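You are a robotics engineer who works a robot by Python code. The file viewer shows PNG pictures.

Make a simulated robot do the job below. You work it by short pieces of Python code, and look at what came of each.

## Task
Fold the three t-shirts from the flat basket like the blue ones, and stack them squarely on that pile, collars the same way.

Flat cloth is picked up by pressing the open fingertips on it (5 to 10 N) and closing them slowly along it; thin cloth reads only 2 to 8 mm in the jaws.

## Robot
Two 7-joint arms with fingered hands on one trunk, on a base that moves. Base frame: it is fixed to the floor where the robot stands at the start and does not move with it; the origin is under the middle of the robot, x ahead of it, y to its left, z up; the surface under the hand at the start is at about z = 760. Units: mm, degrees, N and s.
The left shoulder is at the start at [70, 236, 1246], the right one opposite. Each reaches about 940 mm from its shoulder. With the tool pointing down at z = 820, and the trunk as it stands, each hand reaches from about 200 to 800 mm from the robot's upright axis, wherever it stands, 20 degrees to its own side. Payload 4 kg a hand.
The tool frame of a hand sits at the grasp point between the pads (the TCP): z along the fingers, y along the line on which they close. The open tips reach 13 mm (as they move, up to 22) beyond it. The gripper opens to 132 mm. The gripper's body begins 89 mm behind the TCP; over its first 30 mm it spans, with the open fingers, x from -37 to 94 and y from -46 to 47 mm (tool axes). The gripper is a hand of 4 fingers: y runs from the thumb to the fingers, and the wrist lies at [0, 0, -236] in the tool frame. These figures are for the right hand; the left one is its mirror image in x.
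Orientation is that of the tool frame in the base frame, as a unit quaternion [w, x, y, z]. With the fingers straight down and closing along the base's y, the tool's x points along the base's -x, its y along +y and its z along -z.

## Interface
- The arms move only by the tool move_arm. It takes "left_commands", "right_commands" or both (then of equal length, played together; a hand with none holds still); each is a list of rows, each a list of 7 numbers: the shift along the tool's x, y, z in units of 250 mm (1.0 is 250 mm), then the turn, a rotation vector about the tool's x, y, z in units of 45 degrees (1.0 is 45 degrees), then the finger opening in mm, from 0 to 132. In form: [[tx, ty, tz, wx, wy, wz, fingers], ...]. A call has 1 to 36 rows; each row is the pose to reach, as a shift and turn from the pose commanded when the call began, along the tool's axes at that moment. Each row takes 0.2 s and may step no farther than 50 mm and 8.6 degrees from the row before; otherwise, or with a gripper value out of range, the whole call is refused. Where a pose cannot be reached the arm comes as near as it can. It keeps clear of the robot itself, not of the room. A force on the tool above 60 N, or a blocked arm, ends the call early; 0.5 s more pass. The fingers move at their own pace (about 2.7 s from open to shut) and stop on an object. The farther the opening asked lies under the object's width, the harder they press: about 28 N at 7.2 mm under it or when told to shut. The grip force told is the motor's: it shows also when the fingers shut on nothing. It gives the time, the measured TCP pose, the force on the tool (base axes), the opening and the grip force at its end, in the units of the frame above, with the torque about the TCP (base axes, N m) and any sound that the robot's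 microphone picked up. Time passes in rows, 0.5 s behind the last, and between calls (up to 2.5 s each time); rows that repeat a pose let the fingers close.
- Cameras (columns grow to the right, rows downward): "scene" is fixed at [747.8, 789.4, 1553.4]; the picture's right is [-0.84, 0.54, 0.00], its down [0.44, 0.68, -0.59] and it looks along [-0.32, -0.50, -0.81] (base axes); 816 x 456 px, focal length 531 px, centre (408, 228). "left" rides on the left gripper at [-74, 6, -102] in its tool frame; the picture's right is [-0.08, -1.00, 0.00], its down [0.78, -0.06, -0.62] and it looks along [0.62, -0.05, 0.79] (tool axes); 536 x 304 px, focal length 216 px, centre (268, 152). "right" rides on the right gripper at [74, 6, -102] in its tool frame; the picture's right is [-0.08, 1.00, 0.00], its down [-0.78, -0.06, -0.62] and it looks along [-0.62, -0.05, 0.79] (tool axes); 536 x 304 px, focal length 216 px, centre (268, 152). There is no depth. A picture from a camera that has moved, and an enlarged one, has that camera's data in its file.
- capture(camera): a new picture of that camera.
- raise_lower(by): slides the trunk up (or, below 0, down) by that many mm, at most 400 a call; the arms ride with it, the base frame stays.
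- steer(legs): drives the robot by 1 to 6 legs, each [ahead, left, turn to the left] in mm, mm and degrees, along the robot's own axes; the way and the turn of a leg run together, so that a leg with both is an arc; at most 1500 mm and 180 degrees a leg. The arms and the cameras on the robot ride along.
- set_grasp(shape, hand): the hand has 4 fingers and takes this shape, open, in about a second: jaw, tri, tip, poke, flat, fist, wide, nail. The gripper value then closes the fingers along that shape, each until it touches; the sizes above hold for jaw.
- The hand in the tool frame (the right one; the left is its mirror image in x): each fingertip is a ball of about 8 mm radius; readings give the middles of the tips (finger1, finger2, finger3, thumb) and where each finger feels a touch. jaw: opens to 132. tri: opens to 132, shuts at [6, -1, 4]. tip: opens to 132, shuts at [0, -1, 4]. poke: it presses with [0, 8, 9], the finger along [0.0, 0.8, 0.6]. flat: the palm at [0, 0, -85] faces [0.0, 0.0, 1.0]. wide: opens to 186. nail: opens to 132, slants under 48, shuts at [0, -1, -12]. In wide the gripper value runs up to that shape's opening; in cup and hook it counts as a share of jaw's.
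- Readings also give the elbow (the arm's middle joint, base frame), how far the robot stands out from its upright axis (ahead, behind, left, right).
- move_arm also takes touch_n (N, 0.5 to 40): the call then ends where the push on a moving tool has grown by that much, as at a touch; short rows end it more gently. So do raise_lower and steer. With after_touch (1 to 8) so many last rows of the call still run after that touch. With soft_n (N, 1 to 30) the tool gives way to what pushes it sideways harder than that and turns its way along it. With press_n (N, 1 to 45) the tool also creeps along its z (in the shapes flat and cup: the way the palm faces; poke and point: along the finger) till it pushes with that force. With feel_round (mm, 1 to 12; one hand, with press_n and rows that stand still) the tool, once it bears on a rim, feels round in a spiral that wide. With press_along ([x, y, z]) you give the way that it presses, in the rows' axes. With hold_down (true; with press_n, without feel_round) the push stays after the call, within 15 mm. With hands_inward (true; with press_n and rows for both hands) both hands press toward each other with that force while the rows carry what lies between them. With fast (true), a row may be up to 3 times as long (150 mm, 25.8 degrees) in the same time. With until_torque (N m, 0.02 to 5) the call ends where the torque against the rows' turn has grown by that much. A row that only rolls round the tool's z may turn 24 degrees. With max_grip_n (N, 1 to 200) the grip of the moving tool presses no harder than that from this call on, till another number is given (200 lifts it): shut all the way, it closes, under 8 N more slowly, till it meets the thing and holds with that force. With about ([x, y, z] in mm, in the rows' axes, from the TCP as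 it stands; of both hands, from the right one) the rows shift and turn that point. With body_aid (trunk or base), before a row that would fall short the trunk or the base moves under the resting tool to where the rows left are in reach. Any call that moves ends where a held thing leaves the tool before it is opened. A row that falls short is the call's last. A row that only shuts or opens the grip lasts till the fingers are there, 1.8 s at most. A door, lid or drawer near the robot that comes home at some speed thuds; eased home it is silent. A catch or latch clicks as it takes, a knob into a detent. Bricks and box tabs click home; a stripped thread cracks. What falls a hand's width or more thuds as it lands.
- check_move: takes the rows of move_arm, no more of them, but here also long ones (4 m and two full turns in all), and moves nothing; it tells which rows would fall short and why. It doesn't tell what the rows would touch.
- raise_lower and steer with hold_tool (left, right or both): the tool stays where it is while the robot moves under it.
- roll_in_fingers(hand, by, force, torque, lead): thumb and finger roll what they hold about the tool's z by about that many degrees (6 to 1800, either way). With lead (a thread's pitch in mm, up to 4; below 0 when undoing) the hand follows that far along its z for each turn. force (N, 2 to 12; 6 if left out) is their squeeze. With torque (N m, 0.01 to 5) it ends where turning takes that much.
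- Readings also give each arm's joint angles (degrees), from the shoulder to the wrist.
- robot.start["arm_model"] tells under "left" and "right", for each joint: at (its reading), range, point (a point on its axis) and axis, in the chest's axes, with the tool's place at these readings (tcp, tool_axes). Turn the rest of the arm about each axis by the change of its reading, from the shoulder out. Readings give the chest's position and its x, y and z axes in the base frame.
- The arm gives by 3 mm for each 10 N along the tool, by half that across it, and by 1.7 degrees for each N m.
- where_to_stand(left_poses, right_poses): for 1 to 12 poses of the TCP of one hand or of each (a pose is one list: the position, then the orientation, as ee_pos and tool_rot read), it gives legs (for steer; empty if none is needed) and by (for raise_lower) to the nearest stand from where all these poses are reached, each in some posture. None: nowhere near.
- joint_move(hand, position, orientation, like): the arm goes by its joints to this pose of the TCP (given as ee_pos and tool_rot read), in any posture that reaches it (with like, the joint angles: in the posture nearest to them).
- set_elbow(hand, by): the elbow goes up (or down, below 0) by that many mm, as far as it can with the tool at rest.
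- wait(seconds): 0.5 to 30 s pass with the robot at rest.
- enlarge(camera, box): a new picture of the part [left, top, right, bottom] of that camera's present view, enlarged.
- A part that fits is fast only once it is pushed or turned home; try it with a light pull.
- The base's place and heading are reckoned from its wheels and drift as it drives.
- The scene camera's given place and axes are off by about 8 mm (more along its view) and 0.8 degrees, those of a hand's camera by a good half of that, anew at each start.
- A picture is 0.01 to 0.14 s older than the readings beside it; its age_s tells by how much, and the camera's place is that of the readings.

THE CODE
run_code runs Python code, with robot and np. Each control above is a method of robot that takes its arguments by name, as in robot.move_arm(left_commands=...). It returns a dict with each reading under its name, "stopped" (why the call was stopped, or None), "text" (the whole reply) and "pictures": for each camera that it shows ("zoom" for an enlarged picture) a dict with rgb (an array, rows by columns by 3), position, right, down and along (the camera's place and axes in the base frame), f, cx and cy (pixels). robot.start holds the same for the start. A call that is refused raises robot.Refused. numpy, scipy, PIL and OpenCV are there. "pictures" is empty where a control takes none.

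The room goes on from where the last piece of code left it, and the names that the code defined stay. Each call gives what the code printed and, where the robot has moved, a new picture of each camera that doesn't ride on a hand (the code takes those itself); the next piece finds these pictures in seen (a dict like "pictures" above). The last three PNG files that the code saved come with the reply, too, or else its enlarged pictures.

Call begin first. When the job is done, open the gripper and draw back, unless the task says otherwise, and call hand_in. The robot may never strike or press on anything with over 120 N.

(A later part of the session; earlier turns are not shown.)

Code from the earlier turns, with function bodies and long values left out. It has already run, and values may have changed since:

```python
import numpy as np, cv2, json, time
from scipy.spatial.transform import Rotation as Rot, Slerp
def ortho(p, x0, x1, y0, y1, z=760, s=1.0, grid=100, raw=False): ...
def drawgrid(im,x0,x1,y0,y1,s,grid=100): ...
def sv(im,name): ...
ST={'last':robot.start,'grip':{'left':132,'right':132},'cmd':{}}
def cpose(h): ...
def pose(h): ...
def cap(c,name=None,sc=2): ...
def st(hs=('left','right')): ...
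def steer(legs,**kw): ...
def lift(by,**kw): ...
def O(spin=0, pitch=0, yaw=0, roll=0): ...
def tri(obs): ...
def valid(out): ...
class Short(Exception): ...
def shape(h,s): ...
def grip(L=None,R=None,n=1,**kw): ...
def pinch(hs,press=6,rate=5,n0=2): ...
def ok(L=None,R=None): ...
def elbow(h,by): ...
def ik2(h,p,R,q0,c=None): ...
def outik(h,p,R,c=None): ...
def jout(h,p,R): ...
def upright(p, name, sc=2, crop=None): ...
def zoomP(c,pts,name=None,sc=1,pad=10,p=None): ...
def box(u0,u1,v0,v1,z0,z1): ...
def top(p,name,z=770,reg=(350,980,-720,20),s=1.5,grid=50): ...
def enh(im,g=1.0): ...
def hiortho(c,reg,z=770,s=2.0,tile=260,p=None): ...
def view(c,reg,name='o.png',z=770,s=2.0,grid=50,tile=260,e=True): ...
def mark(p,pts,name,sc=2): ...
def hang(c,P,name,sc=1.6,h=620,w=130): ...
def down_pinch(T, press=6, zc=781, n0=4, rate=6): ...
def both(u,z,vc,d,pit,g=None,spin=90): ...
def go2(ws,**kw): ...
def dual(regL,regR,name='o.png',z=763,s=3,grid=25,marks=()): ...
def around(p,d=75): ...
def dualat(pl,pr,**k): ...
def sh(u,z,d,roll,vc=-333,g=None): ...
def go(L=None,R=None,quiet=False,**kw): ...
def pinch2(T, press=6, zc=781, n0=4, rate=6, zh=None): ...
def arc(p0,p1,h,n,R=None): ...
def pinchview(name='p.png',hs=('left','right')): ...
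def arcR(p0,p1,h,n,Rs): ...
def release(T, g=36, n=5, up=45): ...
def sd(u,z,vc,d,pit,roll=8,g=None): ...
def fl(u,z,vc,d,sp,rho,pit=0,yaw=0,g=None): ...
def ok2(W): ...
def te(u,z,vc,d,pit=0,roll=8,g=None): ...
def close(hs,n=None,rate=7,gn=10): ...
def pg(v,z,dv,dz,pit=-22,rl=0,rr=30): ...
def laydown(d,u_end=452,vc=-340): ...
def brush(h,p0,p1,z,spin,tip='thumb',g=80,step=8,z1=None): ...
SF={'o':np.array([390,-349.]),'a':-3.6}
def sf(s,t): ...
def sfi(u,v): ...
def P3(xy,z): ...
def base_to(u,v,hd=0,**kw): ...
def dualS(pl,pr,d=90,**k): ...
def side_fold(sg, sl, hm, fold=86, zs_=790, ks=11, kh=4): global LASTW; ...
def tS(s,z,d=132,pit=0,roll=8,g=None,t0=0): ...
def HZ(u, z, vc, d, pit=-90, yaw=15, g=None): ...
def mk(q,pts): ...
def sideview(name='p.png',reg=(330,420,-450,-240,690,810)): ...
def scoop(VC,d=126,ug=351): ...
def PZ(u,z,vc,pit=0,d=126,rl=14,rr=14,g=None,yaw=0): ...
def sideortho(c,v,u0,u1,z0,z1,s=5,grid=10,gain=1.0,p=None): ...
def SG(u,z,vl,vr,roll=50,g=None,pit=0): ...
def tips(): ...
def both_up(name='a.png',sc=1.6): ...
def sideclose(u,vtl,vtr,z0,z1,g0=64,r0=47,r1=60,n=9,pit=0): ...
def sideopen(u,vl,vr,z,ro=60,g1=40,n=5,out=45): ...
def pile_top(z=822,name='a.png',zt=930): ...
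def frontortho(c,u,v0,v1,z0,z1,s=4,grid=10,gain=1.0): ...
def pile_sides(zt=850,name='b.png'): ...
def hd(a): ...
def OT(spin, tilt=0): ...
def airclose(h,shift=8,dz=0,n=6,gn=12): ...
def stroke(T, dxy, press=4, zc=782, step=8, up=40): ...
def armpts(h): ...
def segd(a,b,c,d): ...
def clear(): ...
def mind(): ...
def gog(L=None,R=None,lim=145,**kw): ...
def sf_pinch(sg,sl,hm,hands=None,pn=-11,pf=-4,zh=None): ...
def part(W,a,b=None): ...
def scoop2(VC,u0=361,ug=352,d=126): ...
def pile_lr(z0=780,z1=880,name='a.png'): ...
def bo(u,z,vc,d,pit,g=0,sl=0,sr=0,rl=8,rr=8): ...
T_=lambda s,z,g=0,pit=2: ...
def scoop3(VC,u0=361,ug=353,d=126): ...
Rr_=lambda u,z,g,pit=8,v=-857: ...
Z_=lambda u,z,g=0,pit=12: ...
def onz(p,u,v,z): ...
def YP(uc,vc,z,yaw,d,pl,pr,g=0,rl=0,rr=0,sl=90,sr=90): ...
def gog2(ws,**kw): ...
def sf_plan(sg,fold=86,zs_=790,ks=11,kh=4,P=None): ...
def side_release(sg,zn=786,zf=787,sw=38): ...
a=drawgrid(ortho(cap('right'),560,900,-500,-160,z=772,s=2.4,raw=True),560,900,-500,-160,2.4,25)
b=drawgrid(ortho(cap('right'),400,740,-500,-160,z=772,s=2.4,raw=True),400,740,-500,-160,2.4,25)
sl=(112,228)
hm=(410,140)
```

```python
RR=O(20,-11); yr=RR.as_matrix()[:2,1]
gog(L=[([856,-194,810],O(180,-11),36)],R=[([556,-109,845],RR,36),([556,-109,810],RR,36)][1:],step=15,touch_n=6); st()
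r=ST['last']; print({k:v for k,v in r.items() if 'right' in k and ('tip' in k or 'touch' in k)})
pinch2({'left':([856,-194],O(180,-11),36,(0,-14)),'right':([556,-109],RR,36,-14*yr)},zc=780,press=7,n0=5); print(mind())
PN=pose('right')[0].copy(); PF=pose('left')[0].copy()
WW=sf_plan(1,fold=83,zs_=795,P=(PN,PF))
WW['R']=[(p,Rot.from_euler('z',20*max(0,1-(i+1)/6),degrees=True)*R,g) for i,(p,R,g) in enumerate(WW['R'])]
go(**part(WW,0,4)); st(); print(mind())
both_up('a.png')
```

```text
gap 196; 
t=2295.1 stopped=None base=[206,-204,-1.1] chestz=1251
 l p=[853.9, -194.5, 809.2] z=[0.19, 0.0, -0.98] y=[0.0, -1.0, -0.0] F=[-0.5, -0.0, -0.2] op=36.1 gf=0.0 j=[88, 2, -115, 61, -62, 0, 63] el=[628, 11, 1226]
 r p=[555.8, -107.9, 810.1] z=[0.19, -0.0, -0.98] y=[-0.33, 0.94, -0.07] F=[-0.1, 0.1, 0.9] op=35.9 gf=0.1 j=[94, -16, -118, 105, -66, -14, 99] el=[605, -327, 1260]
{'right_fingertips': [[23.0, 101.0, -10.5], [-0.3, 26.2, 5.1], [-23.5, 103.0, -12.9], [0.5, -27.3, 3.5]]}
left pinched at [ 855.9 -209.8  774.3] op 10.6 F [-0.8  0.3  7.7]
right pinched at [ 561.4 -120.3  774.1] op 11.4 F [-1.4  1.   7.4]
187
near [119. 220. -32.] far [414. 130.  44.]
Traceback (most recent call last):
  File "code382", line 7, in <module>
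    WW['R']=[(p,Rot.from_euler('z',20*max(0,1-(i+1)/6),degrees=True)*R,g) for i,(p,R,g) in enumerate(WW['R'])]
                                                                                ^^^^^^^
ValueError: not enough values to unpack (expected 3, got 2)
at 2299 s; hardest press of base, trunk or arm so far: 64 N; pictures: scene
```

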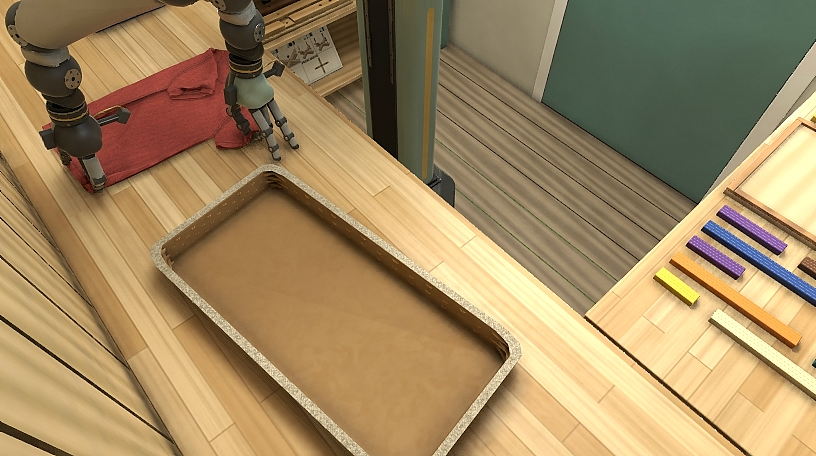

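```python
WW['R']=[(w[0],Rot.from_euler('z',20*max(0,1-(i+1)/6),degrees=True)*w[1]) for i,w in enumerate(WW['R'])]
go(**part(WW,0,4)); st(); print(mind())
both_up('a.png')
```

```text
t=2303.6 stopped=None base=[206,-204,-1.1] chestz=1259
 l p=[856.4, -230.6, 801.9] z=[0.29, 0.0, -0.96] y=[-0.0, -1.0, -0.0] F=[0.0, -0.5, -0.5] op=7.0 gf=6.7 j=[85, -1, -115, 61, -59, -8, 66] el=[624, -14, 1214]
 r p=[562.3, -184.0, 854.8] z=[0.09, 0.35, -0.93] y=[-0.16, 0.93, 0.33] F=[-0.6, -0.7, -0.3] op=6.8 gf=7.0 j=[91, 21, -115, 127, -49, -22, 88] el=[608, -545, 1251]
217
at 2304 s; hardest press of base, trunk or arm so far: 64 N; pictures: scene, a.png
```

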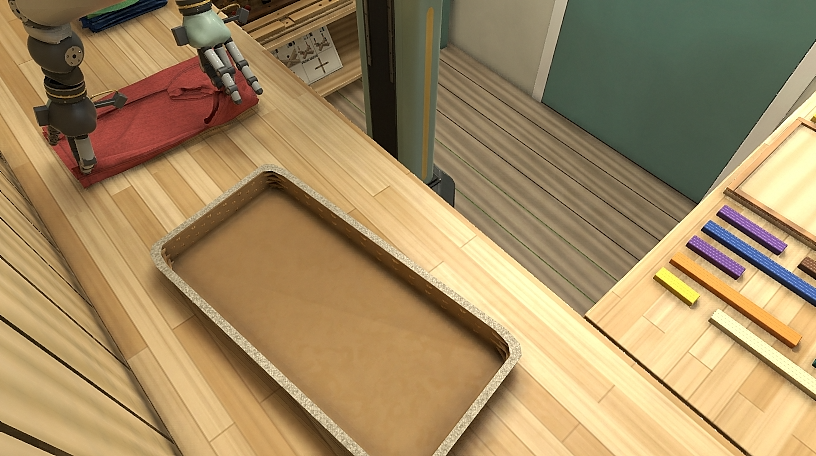

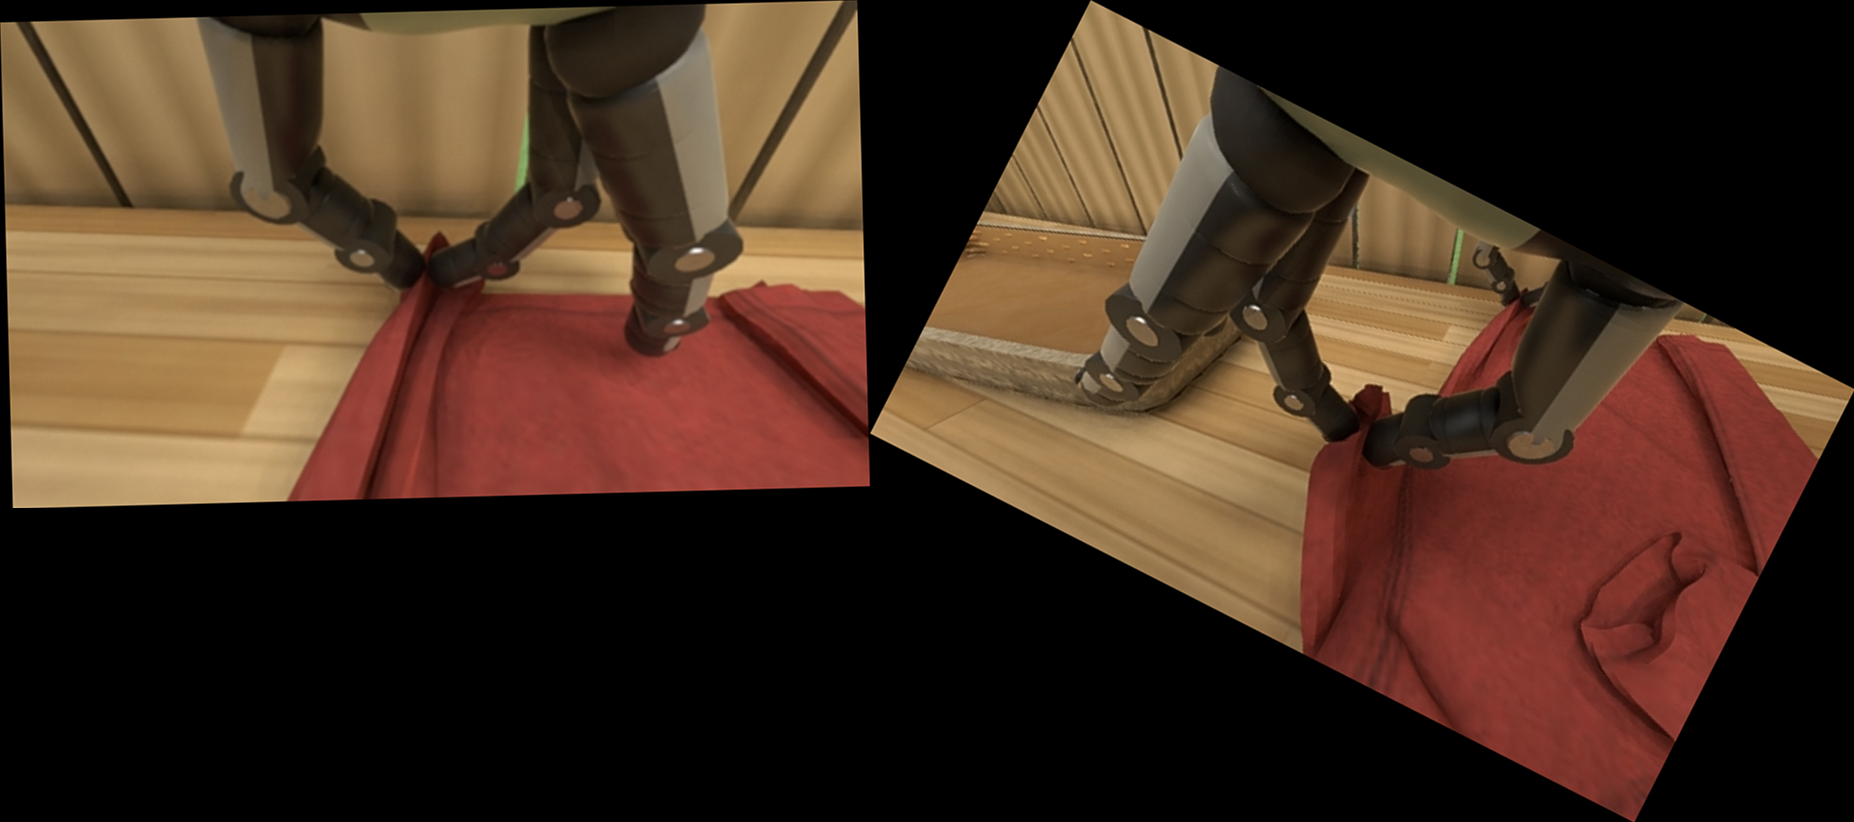

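```python
WW['L']=[(np.r_[w[0][:2],max(w[0][2],792)],w[1]) for w in WW['L']]
gog(**part(WW,4),lim=155); st()
both_up('a.png')
sv(np.hstack([drawgrid(ortho(cap('left'),430,900,-460,-200,z=772,s=2,raw=True),430,900,-460,-200,2,25),drawgrid(ortho(cap('right'),430,900,-460,-200,z=772,s=2,raw=True),430,900,-460,-200,2,25)]),'b.png')
view('scene',(400,920,-560,-160),'c.png',z=768,s=1.8)
```

```text
gap 222; gap 218; gap 220; gap 225; gap 233; gap 241; gap 249; gap 256; 
t=2316.2 stopped=None base=[206,-204,-1.1] chestz=1259
 l p=[857.5, -296.6, 787.5] z=[0.39, 0.0, -0.92] y=[-0.0, -1.0, -0.0] F=[-0.3, 0.6, 0.4] op=5.8 gf=6.7 j=[82, -11, -116, 53, -57, -14, 68] el=[609, -68, 1196]
 r p=[563.0, -374.1, 793.8] z=[0.0, 0.42, -0.91] y=[-0.0, 0.91, 0.42] F=[0.3, 1.0, 0.0] op=6.6 gf=6.6 j=[85, 59, -124, 125, -37, -9, 53] el=[470, -730, 1225]
at 2319 s; hardest press of base, trunk or arm so far: 64 N; pictures: scene, a.png, b.png, c.png
```

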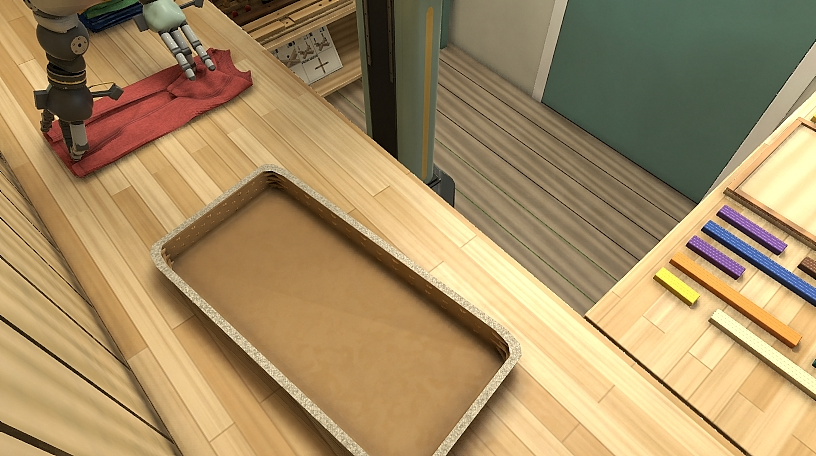

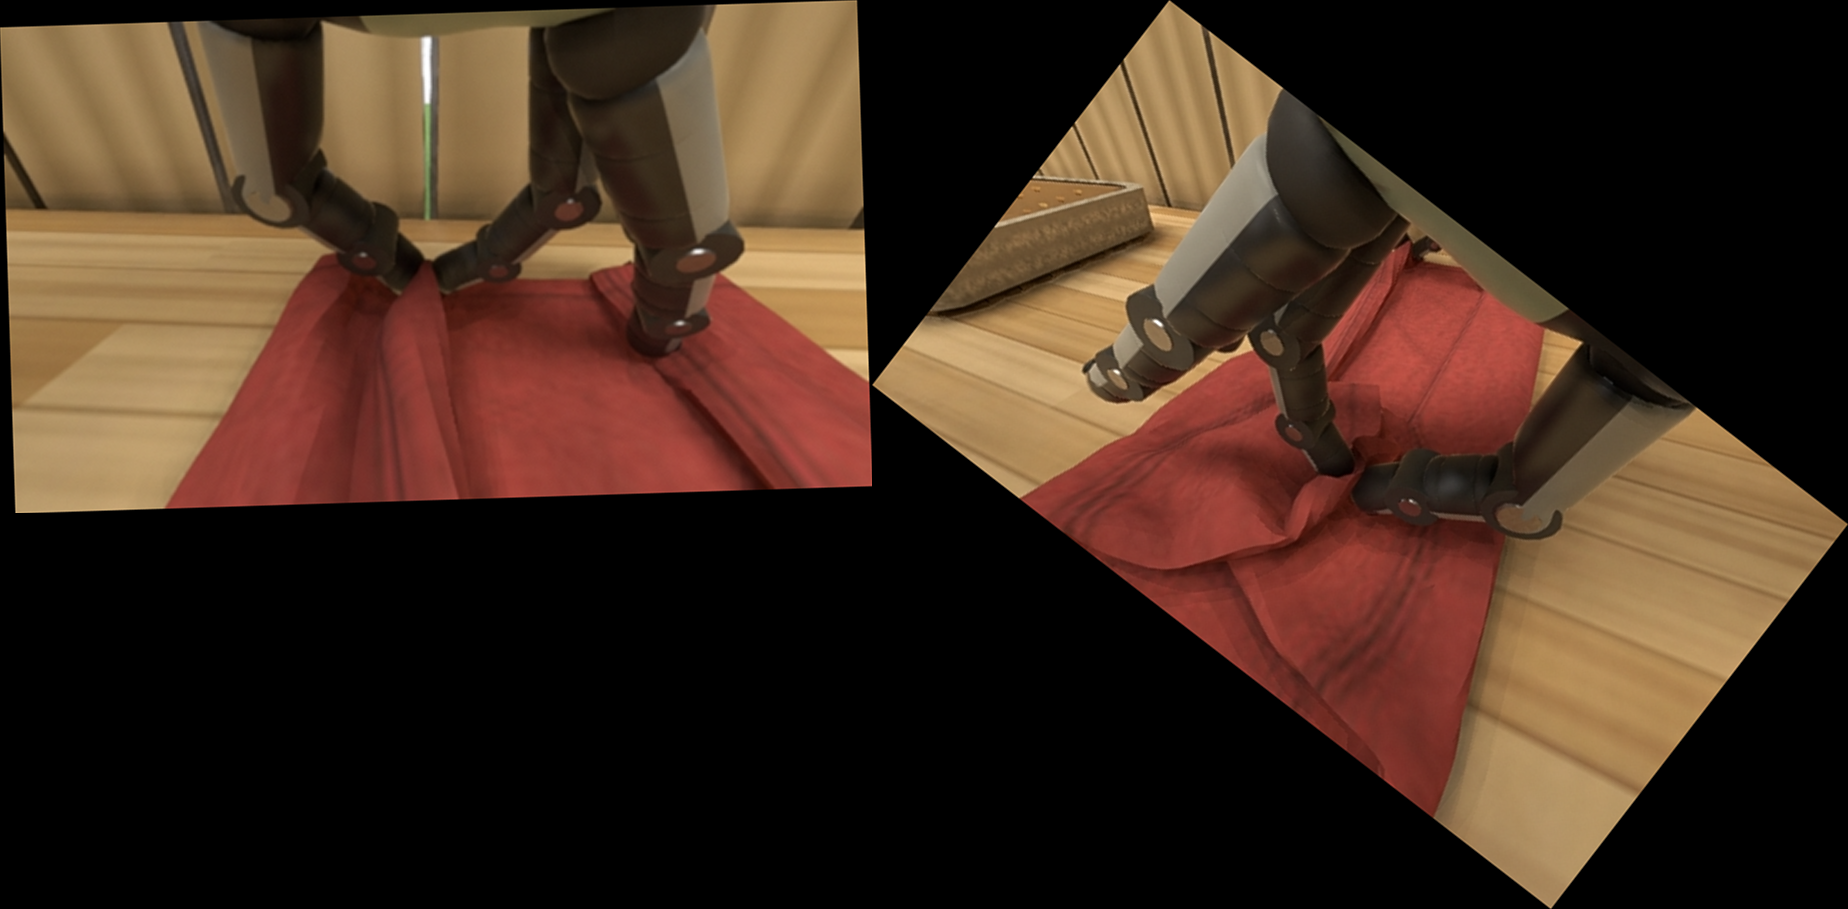

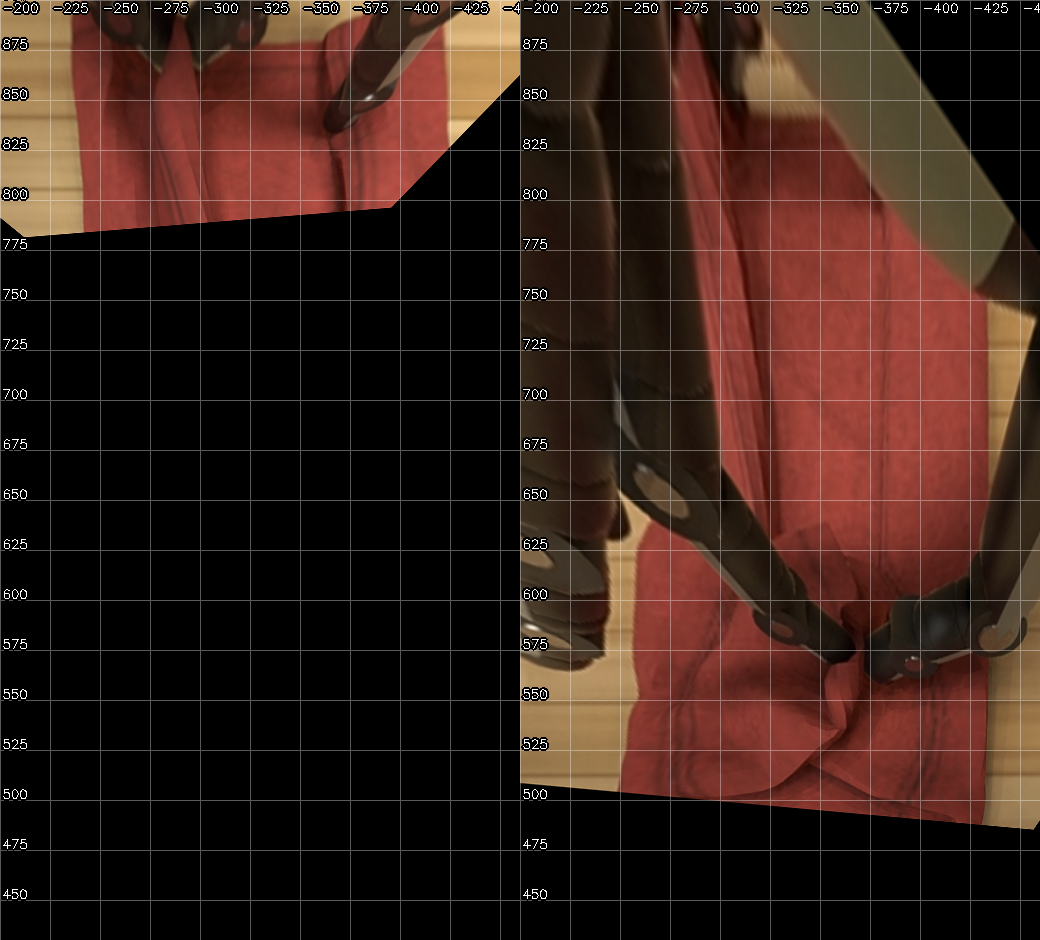

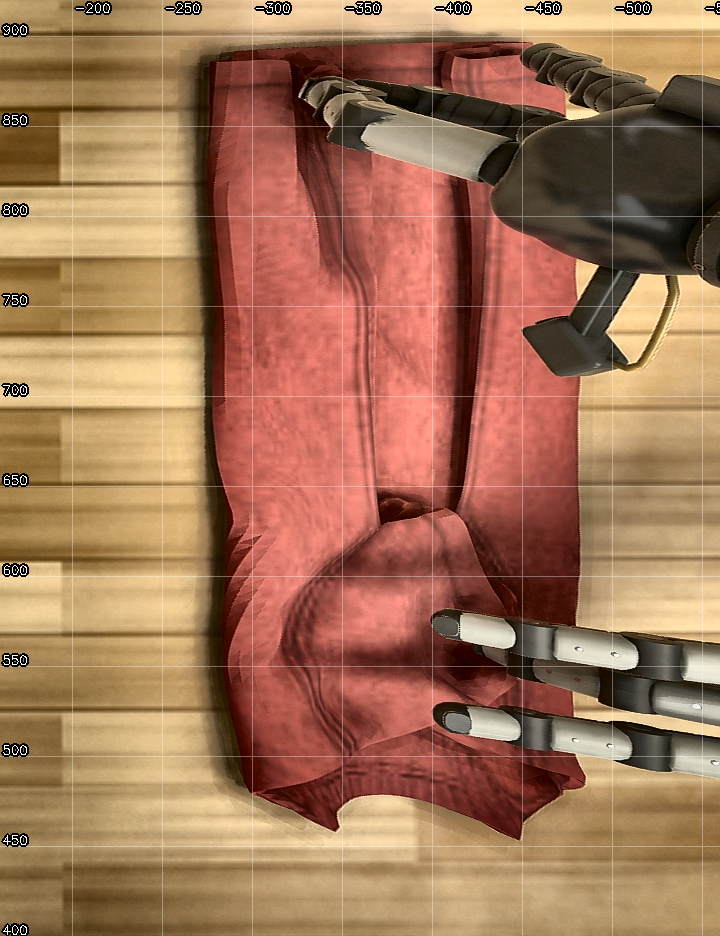

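```python
pl,Rl=cpose('left'); pr,Rr=cpose('right')
go(L=[(pl+[0,-8,5],Rl,0),(pl+[1,-24,3],Rl,0)],R=[(pr+[0,-2,0],Rr,0),(pr+[0,-6,0],Rr,0)],step=6); st()
sv(np.hstack([drawgrid(ortho(cap('left'),430,900,-460,-200,z=772,s=2,raw=True),430,900,-460,-200,2,25),drawgrid(ortho(cap('right'),430,900,-460,-200,z=772,s=2,raw=True),430,900,-460,-200,2,25)]),'b.png')
pinchview('a.png')
```

```text
t=2320.6 stopped=None base=[206,-204,-1.1] chestz=1259
 l p=[857.2, -318.4, 790.9] z=[0.39, 0.0, -0.92] y=[-0.0, -1.0, -0.0] F=[1.1, 0.6, -0.4] op=5.8 gf=6.9 j=[81, -15, -116, 47, -58, -13, 66] el=[602, -94, 1195]
 r p=[562.9, -379.1, 794.9] z=[0.0, 0.42, -0.91] y=[-0.0, 0.91, 0.42] F=[0.1, -0.5, 0.2] op=6.6 gf=6.7 j=[86, 60, -124, 125, -37, -9, 52] el=[468, -731, 1224]
at 2321 s; hardest press of base, trunk or arm so far: 64 N; pictures: scene, b.png, a.png
```

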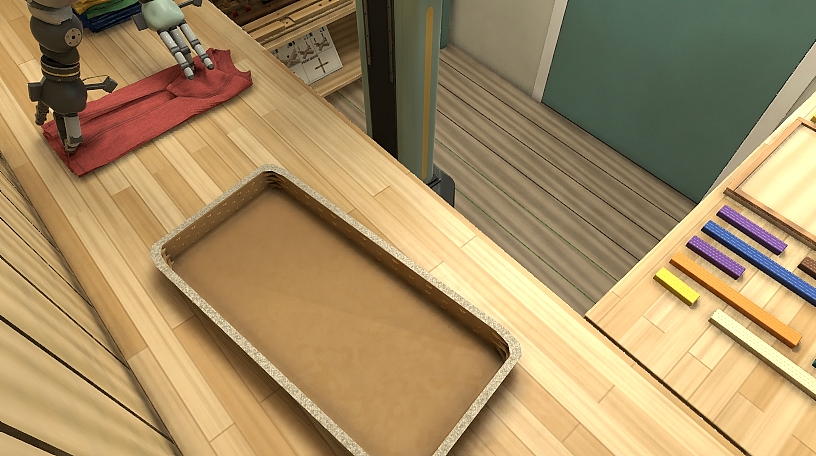

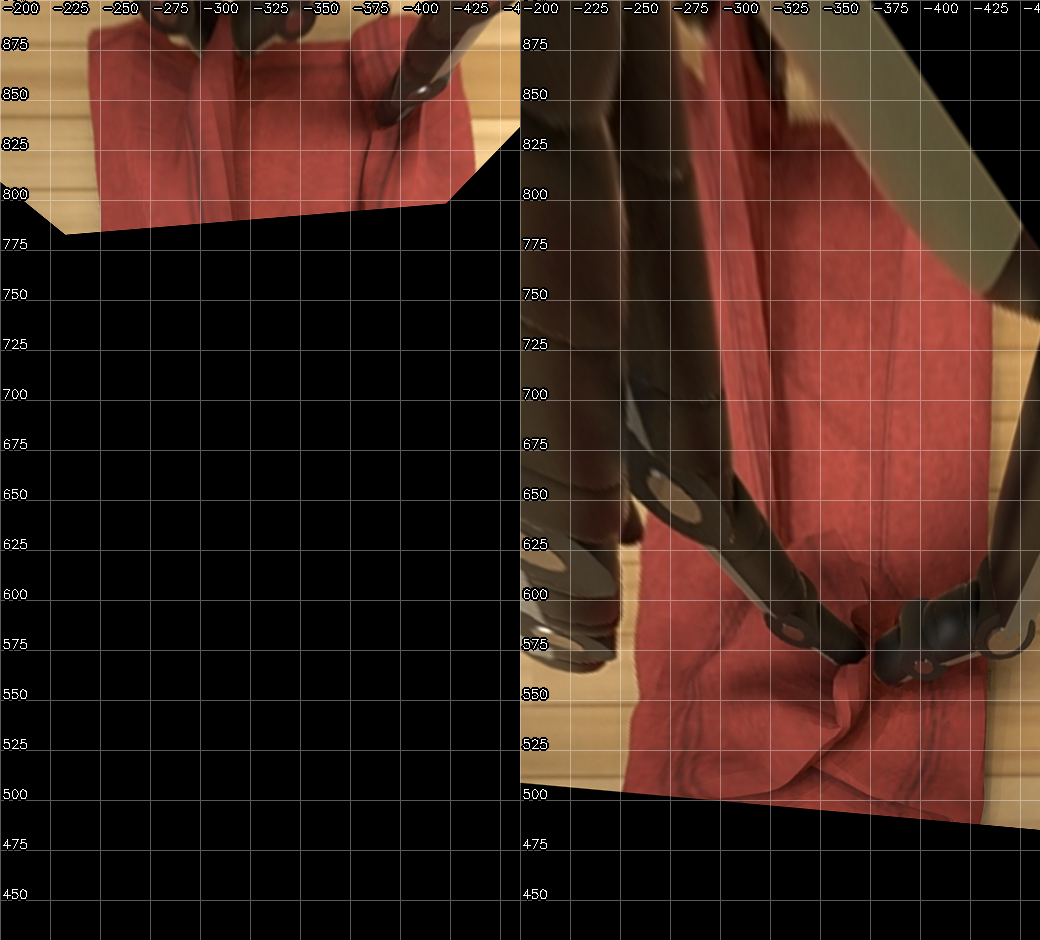

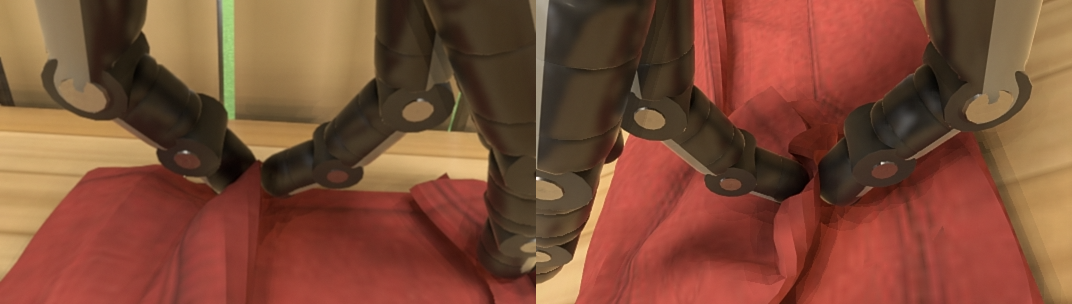

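```python
pl,Rl=cpose('left'); pr,Rr=cpose('right')
Rf=O(180,-21,0,roll=-12)
go(L=[(pl+[0,0,0],Rf,0),(pl+[0,-10,-4],Rf,0)],step=6)
pf=cpose('left')[0].copy(); pn=pr.copy(); pn[2]=792; d=np.array([0,-1.,0]); sw=22
Rn=lambda r:O(0,0,0,roll=r)
N=[(pn+d*3+[0,0,2],Rn(20),8),(pn+d*6+[0,0,2],Rn(14),16),(pn+d*9+[0,0,1],Rn(8),24),(pn+d*12,Rn(3),28),(pn+d*12,Rn(0),28)]
F=[(pf+d*3,Rf,8),(pf+d*6,Rf,16),(pf+d*9,Rf,24),(pf+d*12,Rf,28),(pf+d*12,Rf,28)]
for i in range(1,5): N.append((pn+d*(12+sw*i/4),Rn(0),28)); F.append((pf+d*(12+sw*.6*i/4),Rf,28))
for i in range(1,4): N.append((pn+d*(14+sw)+[0,0,18*i],Rn(0),36)); F.append((pf+d*(14+sw*.6)+[0,0,18*i],Rf,36))
go(L=F,R=N,check=False); st()
gog(L=[([780,-210,900],O(150,-10),100)],R=[([600,-480,900],O(30,-8),60)],step=40)
base_to(208,-345,hold_tool='both'); st()
gog(L=[([700,-330,900],O(178,-5),132)],R=[([620,-620,930],O(70,-8),60)],step=40); st()
a=drawgrid(ortho(cap('left'),560,920,-480,-200,z=775,s=2.4,raw=True),560,920,-480,-200,2.4,25)
gog(L=[([545,-335,890],O(178,-3),132)],step=40)
b=drawgrid(ortho(cap('left'),400,760,-480,-200,z=775,s=2.4,raw=True),400,760,-480,-200,2.4,25)
sv(np.hstack([a,b]),'a.png')
```

```text
t=2326.2 stopped=None base=[206,-204,-1.1] chestz=1259
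 l p=[856.5, -356.5, 840.9] z=[0.35, -0.21, -0.91] y=[-0.08, -0.98, 0.19] F=[-0.7, -0.3, -1.0] op=34.0 gf=0.0 j=[85, -8, -109, 58, -52, -10, 65] el=[614, -51, 1219]
 r p=[562.0, -414.5, 845.6] z=[0.0, -0.01, -1.0] y=[-0.0, 1.0, -0.01] F=[0.4, -0.9, -0.3] op=34.5 gf=0.2 j=[96, 44, -120, 132, -68, -14, 83] el=[538, -670, 1277]
gap 316; 
t=2331.8 stopped=None base=[214,-344,-0.5] chestz=1263
 l p=[781.9, -206.4, 897.0] z=[0.18, 0.0, -0.98] y=[-0.5, -0.86, -0.09] F=[0.1, -0.0, 0.9] op=98.5 gf=0.0 j=[102, 28, -117, 100, -64, -3, 41] el=[600, 25, 1313]
 r p=[604.6, -476.9, 901.7] z=[0.14, -0.01, -0.99] y=[-0.5, 0.86, -0.07] F=[-0.3, -0.1, -0.7] op=59.1 gf=0.1 j=[104, 30, -116, 133, -70, -12, 69] el=[590, -734, 1324]
gap 305; 
t=2334.2 stopped=None base=[214,-344,-0.5] chestz=1263
 l p=[699.0, -330.9, 900.7] z=[0.09, 0.0, -1.0] y=[-0.04, -1.0, -0.01] F=[-0.3, -0.3, -1.0] op=131.9 gf=0.1 j=[98, 13, -109, 102, -72, -1, 87] el=[628, -65, 1301]
 r p=[619.7, -622.4, 929.2] z=[0.14, 0.0, -0.99] y=[-0.93, 0.34, -0.13] F=[-0.0, 1.1, -0.2] op=59.1 gf=0.0 j=[113, 60, -123, 135, -70, -8, 1] el=[467, -872, 1328]
gap 293;
at 2336 s; hardest press of base, trunk or arm so far: 64 N; pictures: scene, a.png
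```

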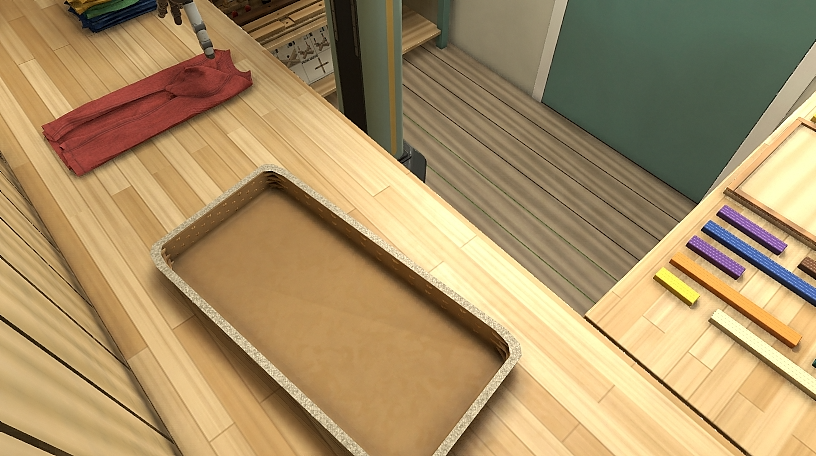

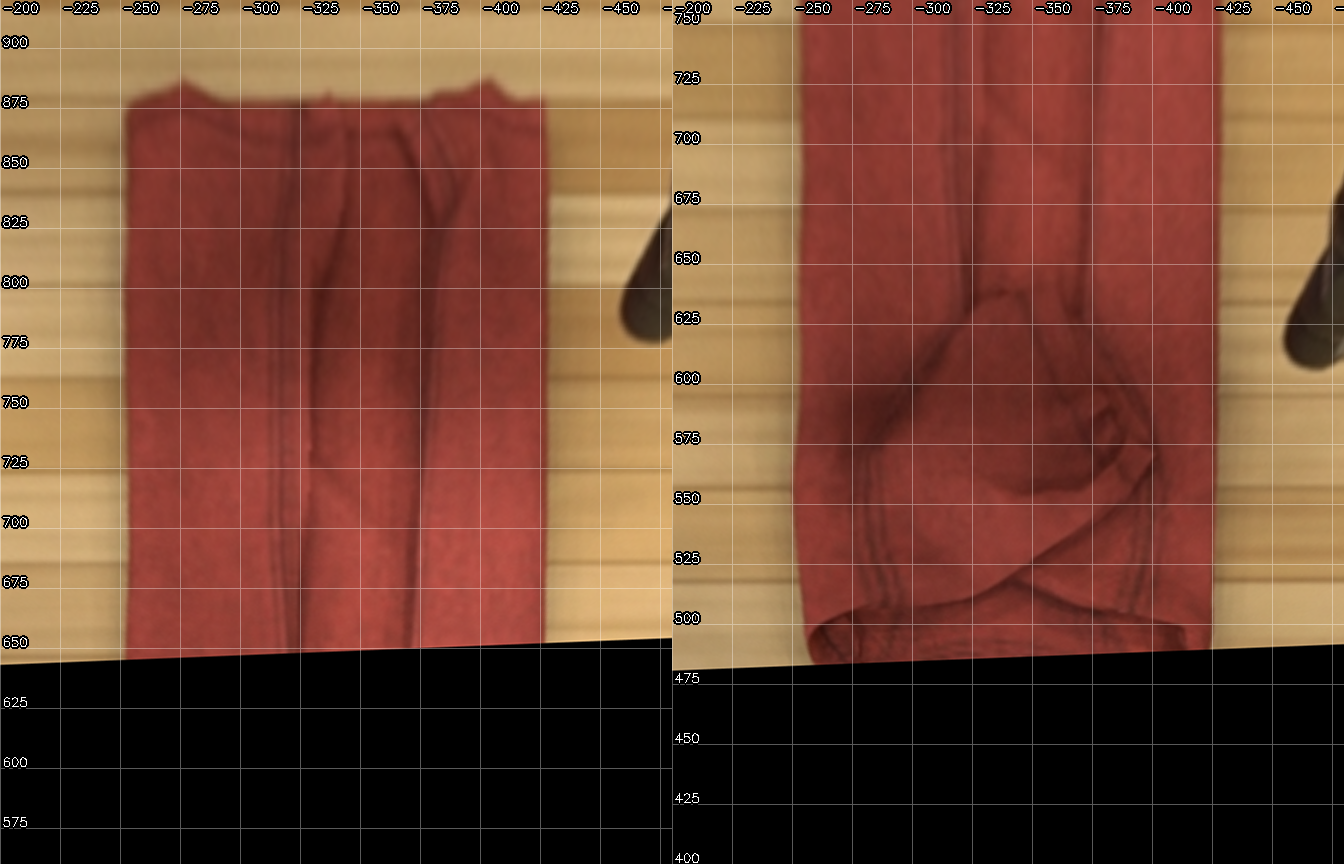

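```python
SF.update(o=np.array([442.,-342.]),a=0.0)
gog(L=[([700,-240,900],O(130,-5),60),([800,-260,880],O(90,0,0,roll=-8),42)],R=[([720,-520,900],O(85,-5),50),([800,-425,880],O(90,0,0,roll=8),42)],step=45)
lift(-35,hold_tool='both')
gog2([tS(418,825,108,2,8,42)],step=30); st()
dualS(sf(418,54),sf(418,-54),70,name='a.png',z=772,s=4)
pinchview('b.png')
```

```text
gap 281; gap 231; 
gap 171; 
t=2342.1 stopped=None base=[214,-344,-0.5] chestz=1222
 l p=[859.3, -288.0, 826.2] z=[-0.04, -0.14, -0.99] y=[-1.0, -0.0, 0.04] F=[-0.6, 0.7, -1.1] op=41.6 gf=0.0 j=[98, 6, -128, 61, -53, 30, -27] el=[632, -103, 1252]
 r p=[859.0, -395.7, 824.9] z=[-0.03, 0.14, -0.99] y=[-1.0, -0.0, 0.03] F=[0.7, 0.1, 0.2] op=42.6 gf=0.0 j=[94, 4, -122, 56, -60, 26, -33] el=[629, -583, 1234]
at 2342 s; hardest press of base, trunk or arm so far: 64 N; pictures: scene, a.png, b.png
```

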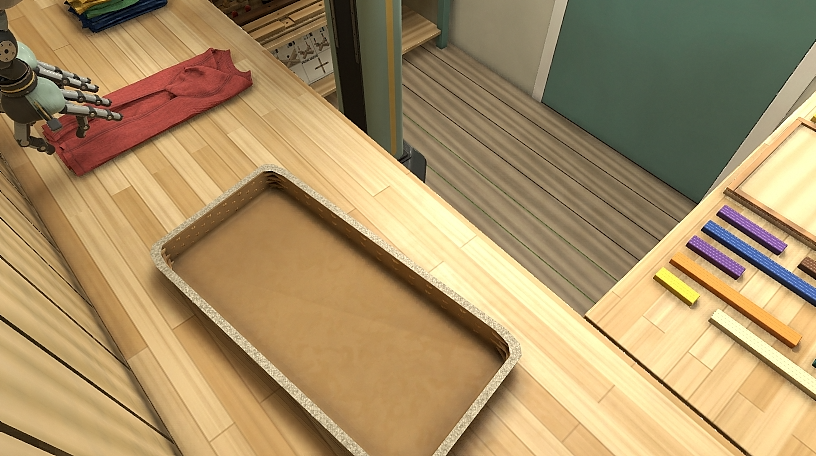

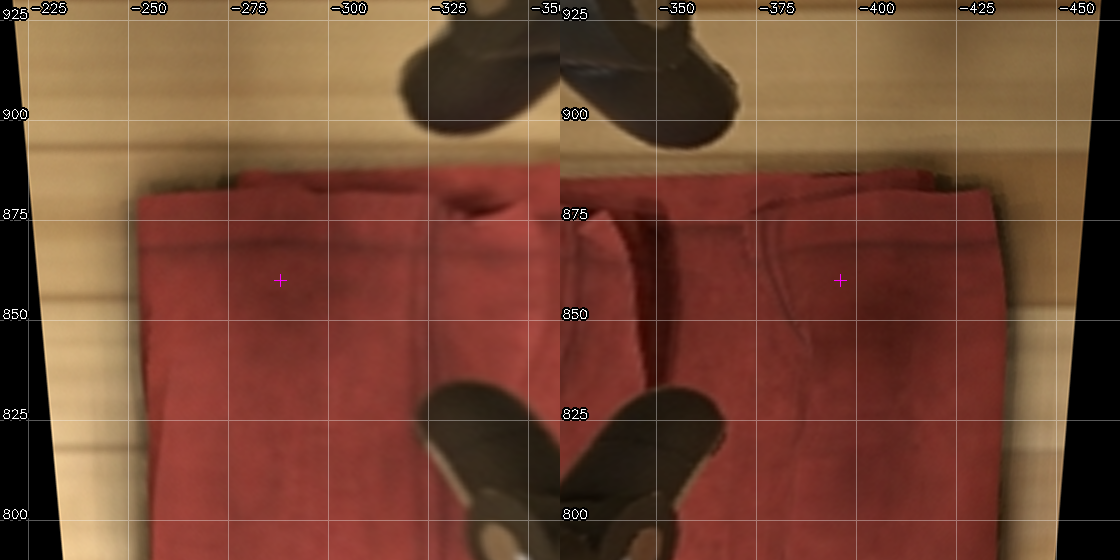

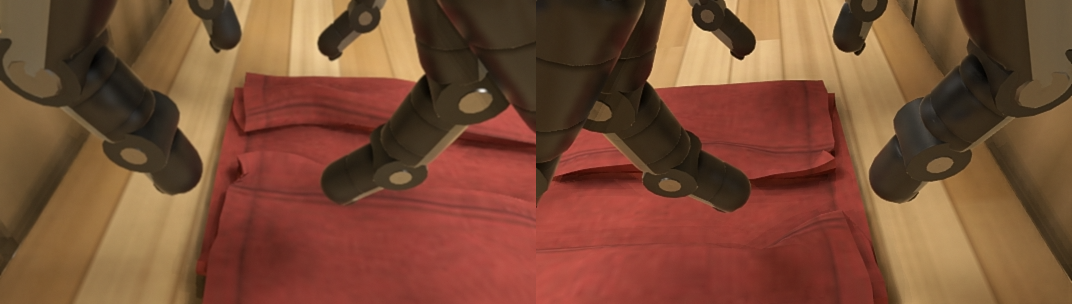

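```python
pinch2({'left':([868,-289],O(90,1,0,roll=-8),42,(-4,0)),'right':([868,-398],O(90,1,0,roll=8),42,(-4,0))},press=7,zc=784,n0=6); print(mind())
SF.update(o=np.array([442.,-343.5]),a=0.0)
gog2([tS(416,800,109,1,8,0),tS(410,820,109,1,8,0),tS(400,842,109,2,8,0)],step=12); st()
both_up('a.png')
```

```text
left pinched at [ 862.6 -290.8  774.3] op 11.0 F [1.4 0.3 6.9]
right pinched at [ 865.8 -396.3  774.2] op 11.5 F [-0.1  0.4  7.9]
169
gap 173; gap 172; gap 171; 
t=2353.7 stopped=None base=[214,-344,-0.5] chestz=1215
 l p=[843.1, -289.4, 839.2] z=[-0.04, -0.14, -0.99] y=[-1.0, 0.01, 0.04] F=[-0.2, 0.0, 0.0] op=9.0 gf=6.7 j=[100, 10, -124, 68, -56, 26, -27] el=[631, -82, 1256]
 r p=[840.5, -397.5, 838.0] z=[-0.03, 0.14, -0.99] y=[-1.0, 0.0, 0.03] F=[-0.2, 0.8, -0.6] op=5.4 gf=6.8 j=[97, 9, -118, 65, -62, 23, -30] el=[625, -609, 1241]
at 2354 s; hardest press of base, trunk or arm so far: 64 N; pictures: scene, a.png
```

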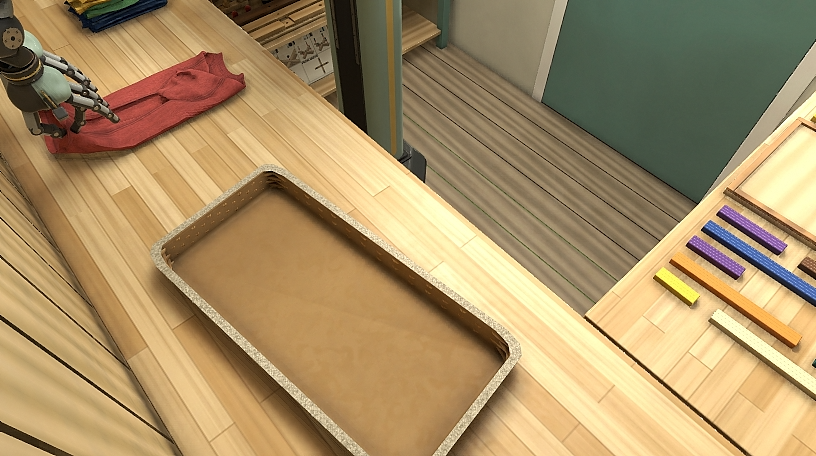

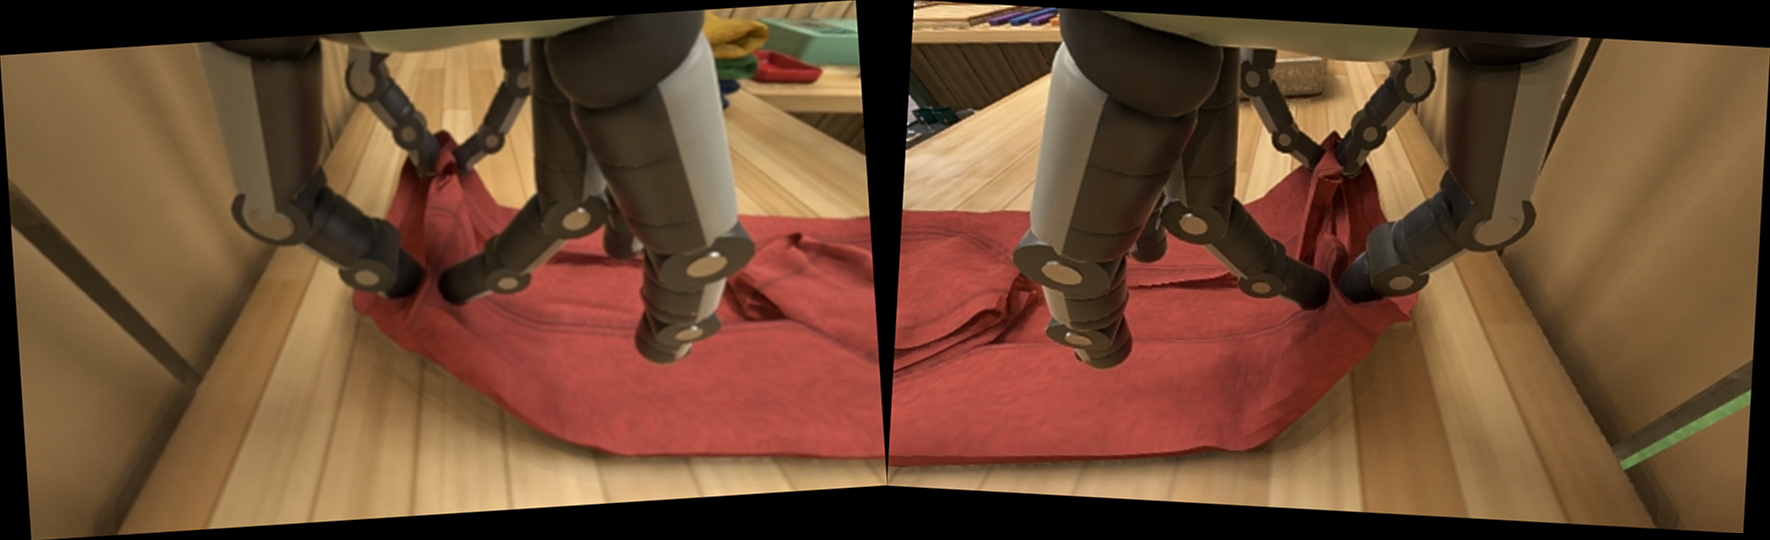

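```python
gog2([tS(362,885,109,2,8,0),tS(305,908,109,2,8,0)],step=16)
steer([[-115,0,0]]); st()
both_up('a.png')
sv(np.hstack([drawgrid(ortho(cap(c),400,760,-470,-210,z=768,s=2.4,raw=True),400,760,-470,-210,2.4,25) for c in('left','right')]),'b.png')
```

```text
!! right off by 7.3 0.4
STOP: None []
gap 168; gap 174; 
t=2358.6 stopped=None base=[96,-343,-0.6] chestz=1214
 l p=[633.8, -287.5, 904.1] z=[-0.04, -0.14, -0.99] y=[-1.0, 0.01, 0.04] F=[0.2, 0.6, 0.3] op=8.7 gf=7.2 j=[109, 21, -117, 97, -61, 19, -13] el=[495, -14, 1310]
 r p=[631.2, -397.2, 908.2] z=[-0.03, 0.14, -0.99] y=[-1.0, -0.0, 0.03] F=[0.6, 0.9, -0.3] op=5.4 gf=6.4 j=[104, 21, -109, 95, -68, 16, -16] el=[493, -681, 1285]
at 2359 s; hardest press of base, trunk or arm so far: 64 N; pictures: scene, a.png, b.png
```

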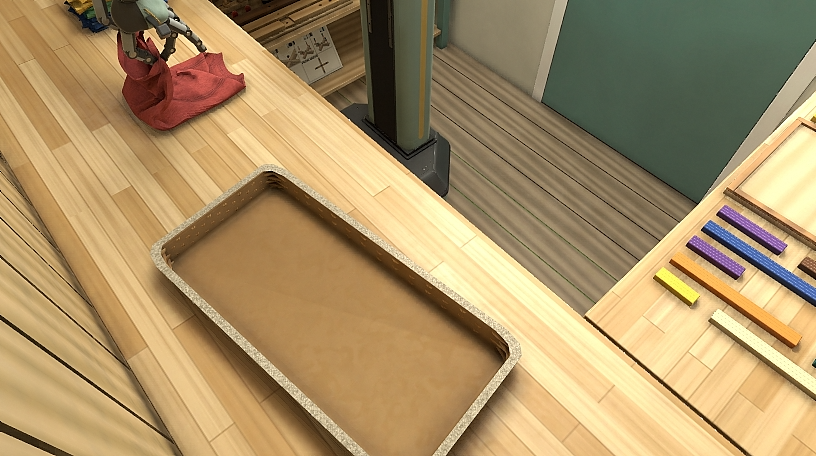

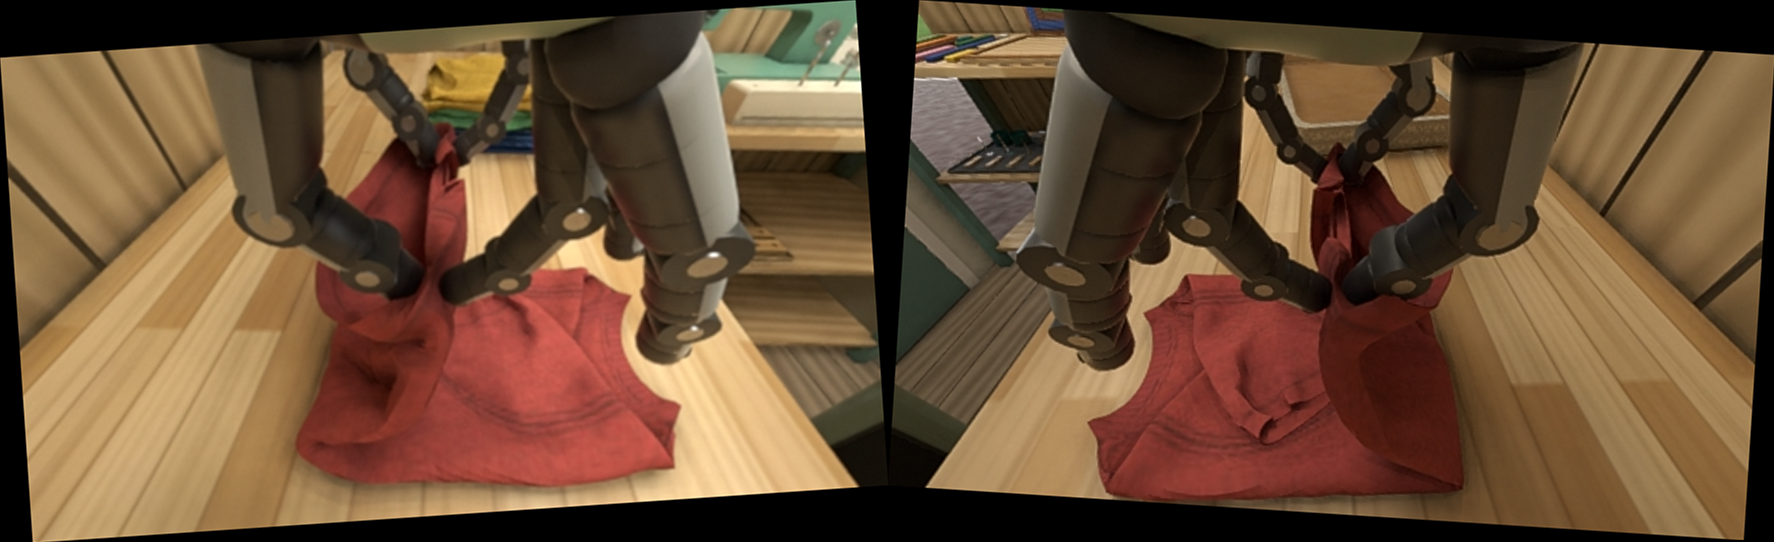

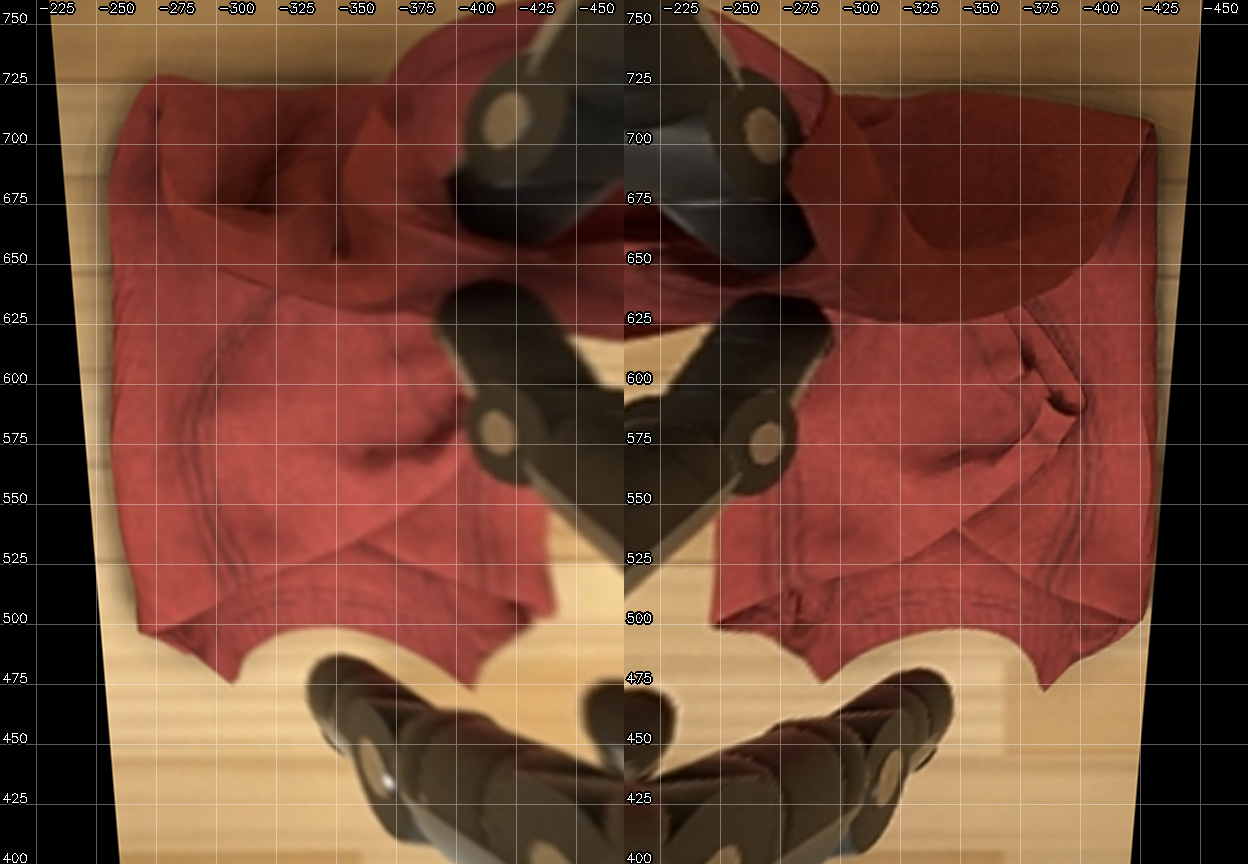

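```python
SF.update(o=np.array([474.,-344.]),a=0.0)
gog2([tS(120,885,109,2,8,0),tS(90,850,109,2,8,0),tS(72,822,109,2,8,0),tS(68,808,109,2,8,0)],step=14); st()
both_up('a.png')
sv(np.hstack([drawgrid(ortho(cap(c),440,760,-470,-210,z=775,s=2.4,raw=True),440,760,-470,-210,2.4,25) for c in('left','right')]),'b.png')
view('scene',(420,780,-520,-220),'c.png',z=775,s=2.4)
```

```text
gap 174; gap 174; gap 172; gap 173; 
t=2363.6 stopped=None base=[97,-343,-0.6] chestz=1215
 l p=[542.3, -289.6, 806.2] z=[-0.04, -0.14, -0.99] y=[-1.0, 0.0, 0.04] F=[0.5, 0.1, -0.9] op=8.7 gf=7.0 j=[99, 23, -120, 111, -55, 1, -4] el=[501, -3, 1252]
 r p=[543.3, -398.6, 808.9] z=[-0.03, 0.14, -0.99] y=[-1.0, -0.0, 0.03] F=[-0.5, 0.3, 0.1] op=5.4 gf=7.0 j=[93, 24, -112, 109, -62, -1, -8] el=[493, -705, 1222]
at 2364 s; hardest press of base, trunk or arm so far: 64 N; pictures: scene, a.png, b.png, c.png
```

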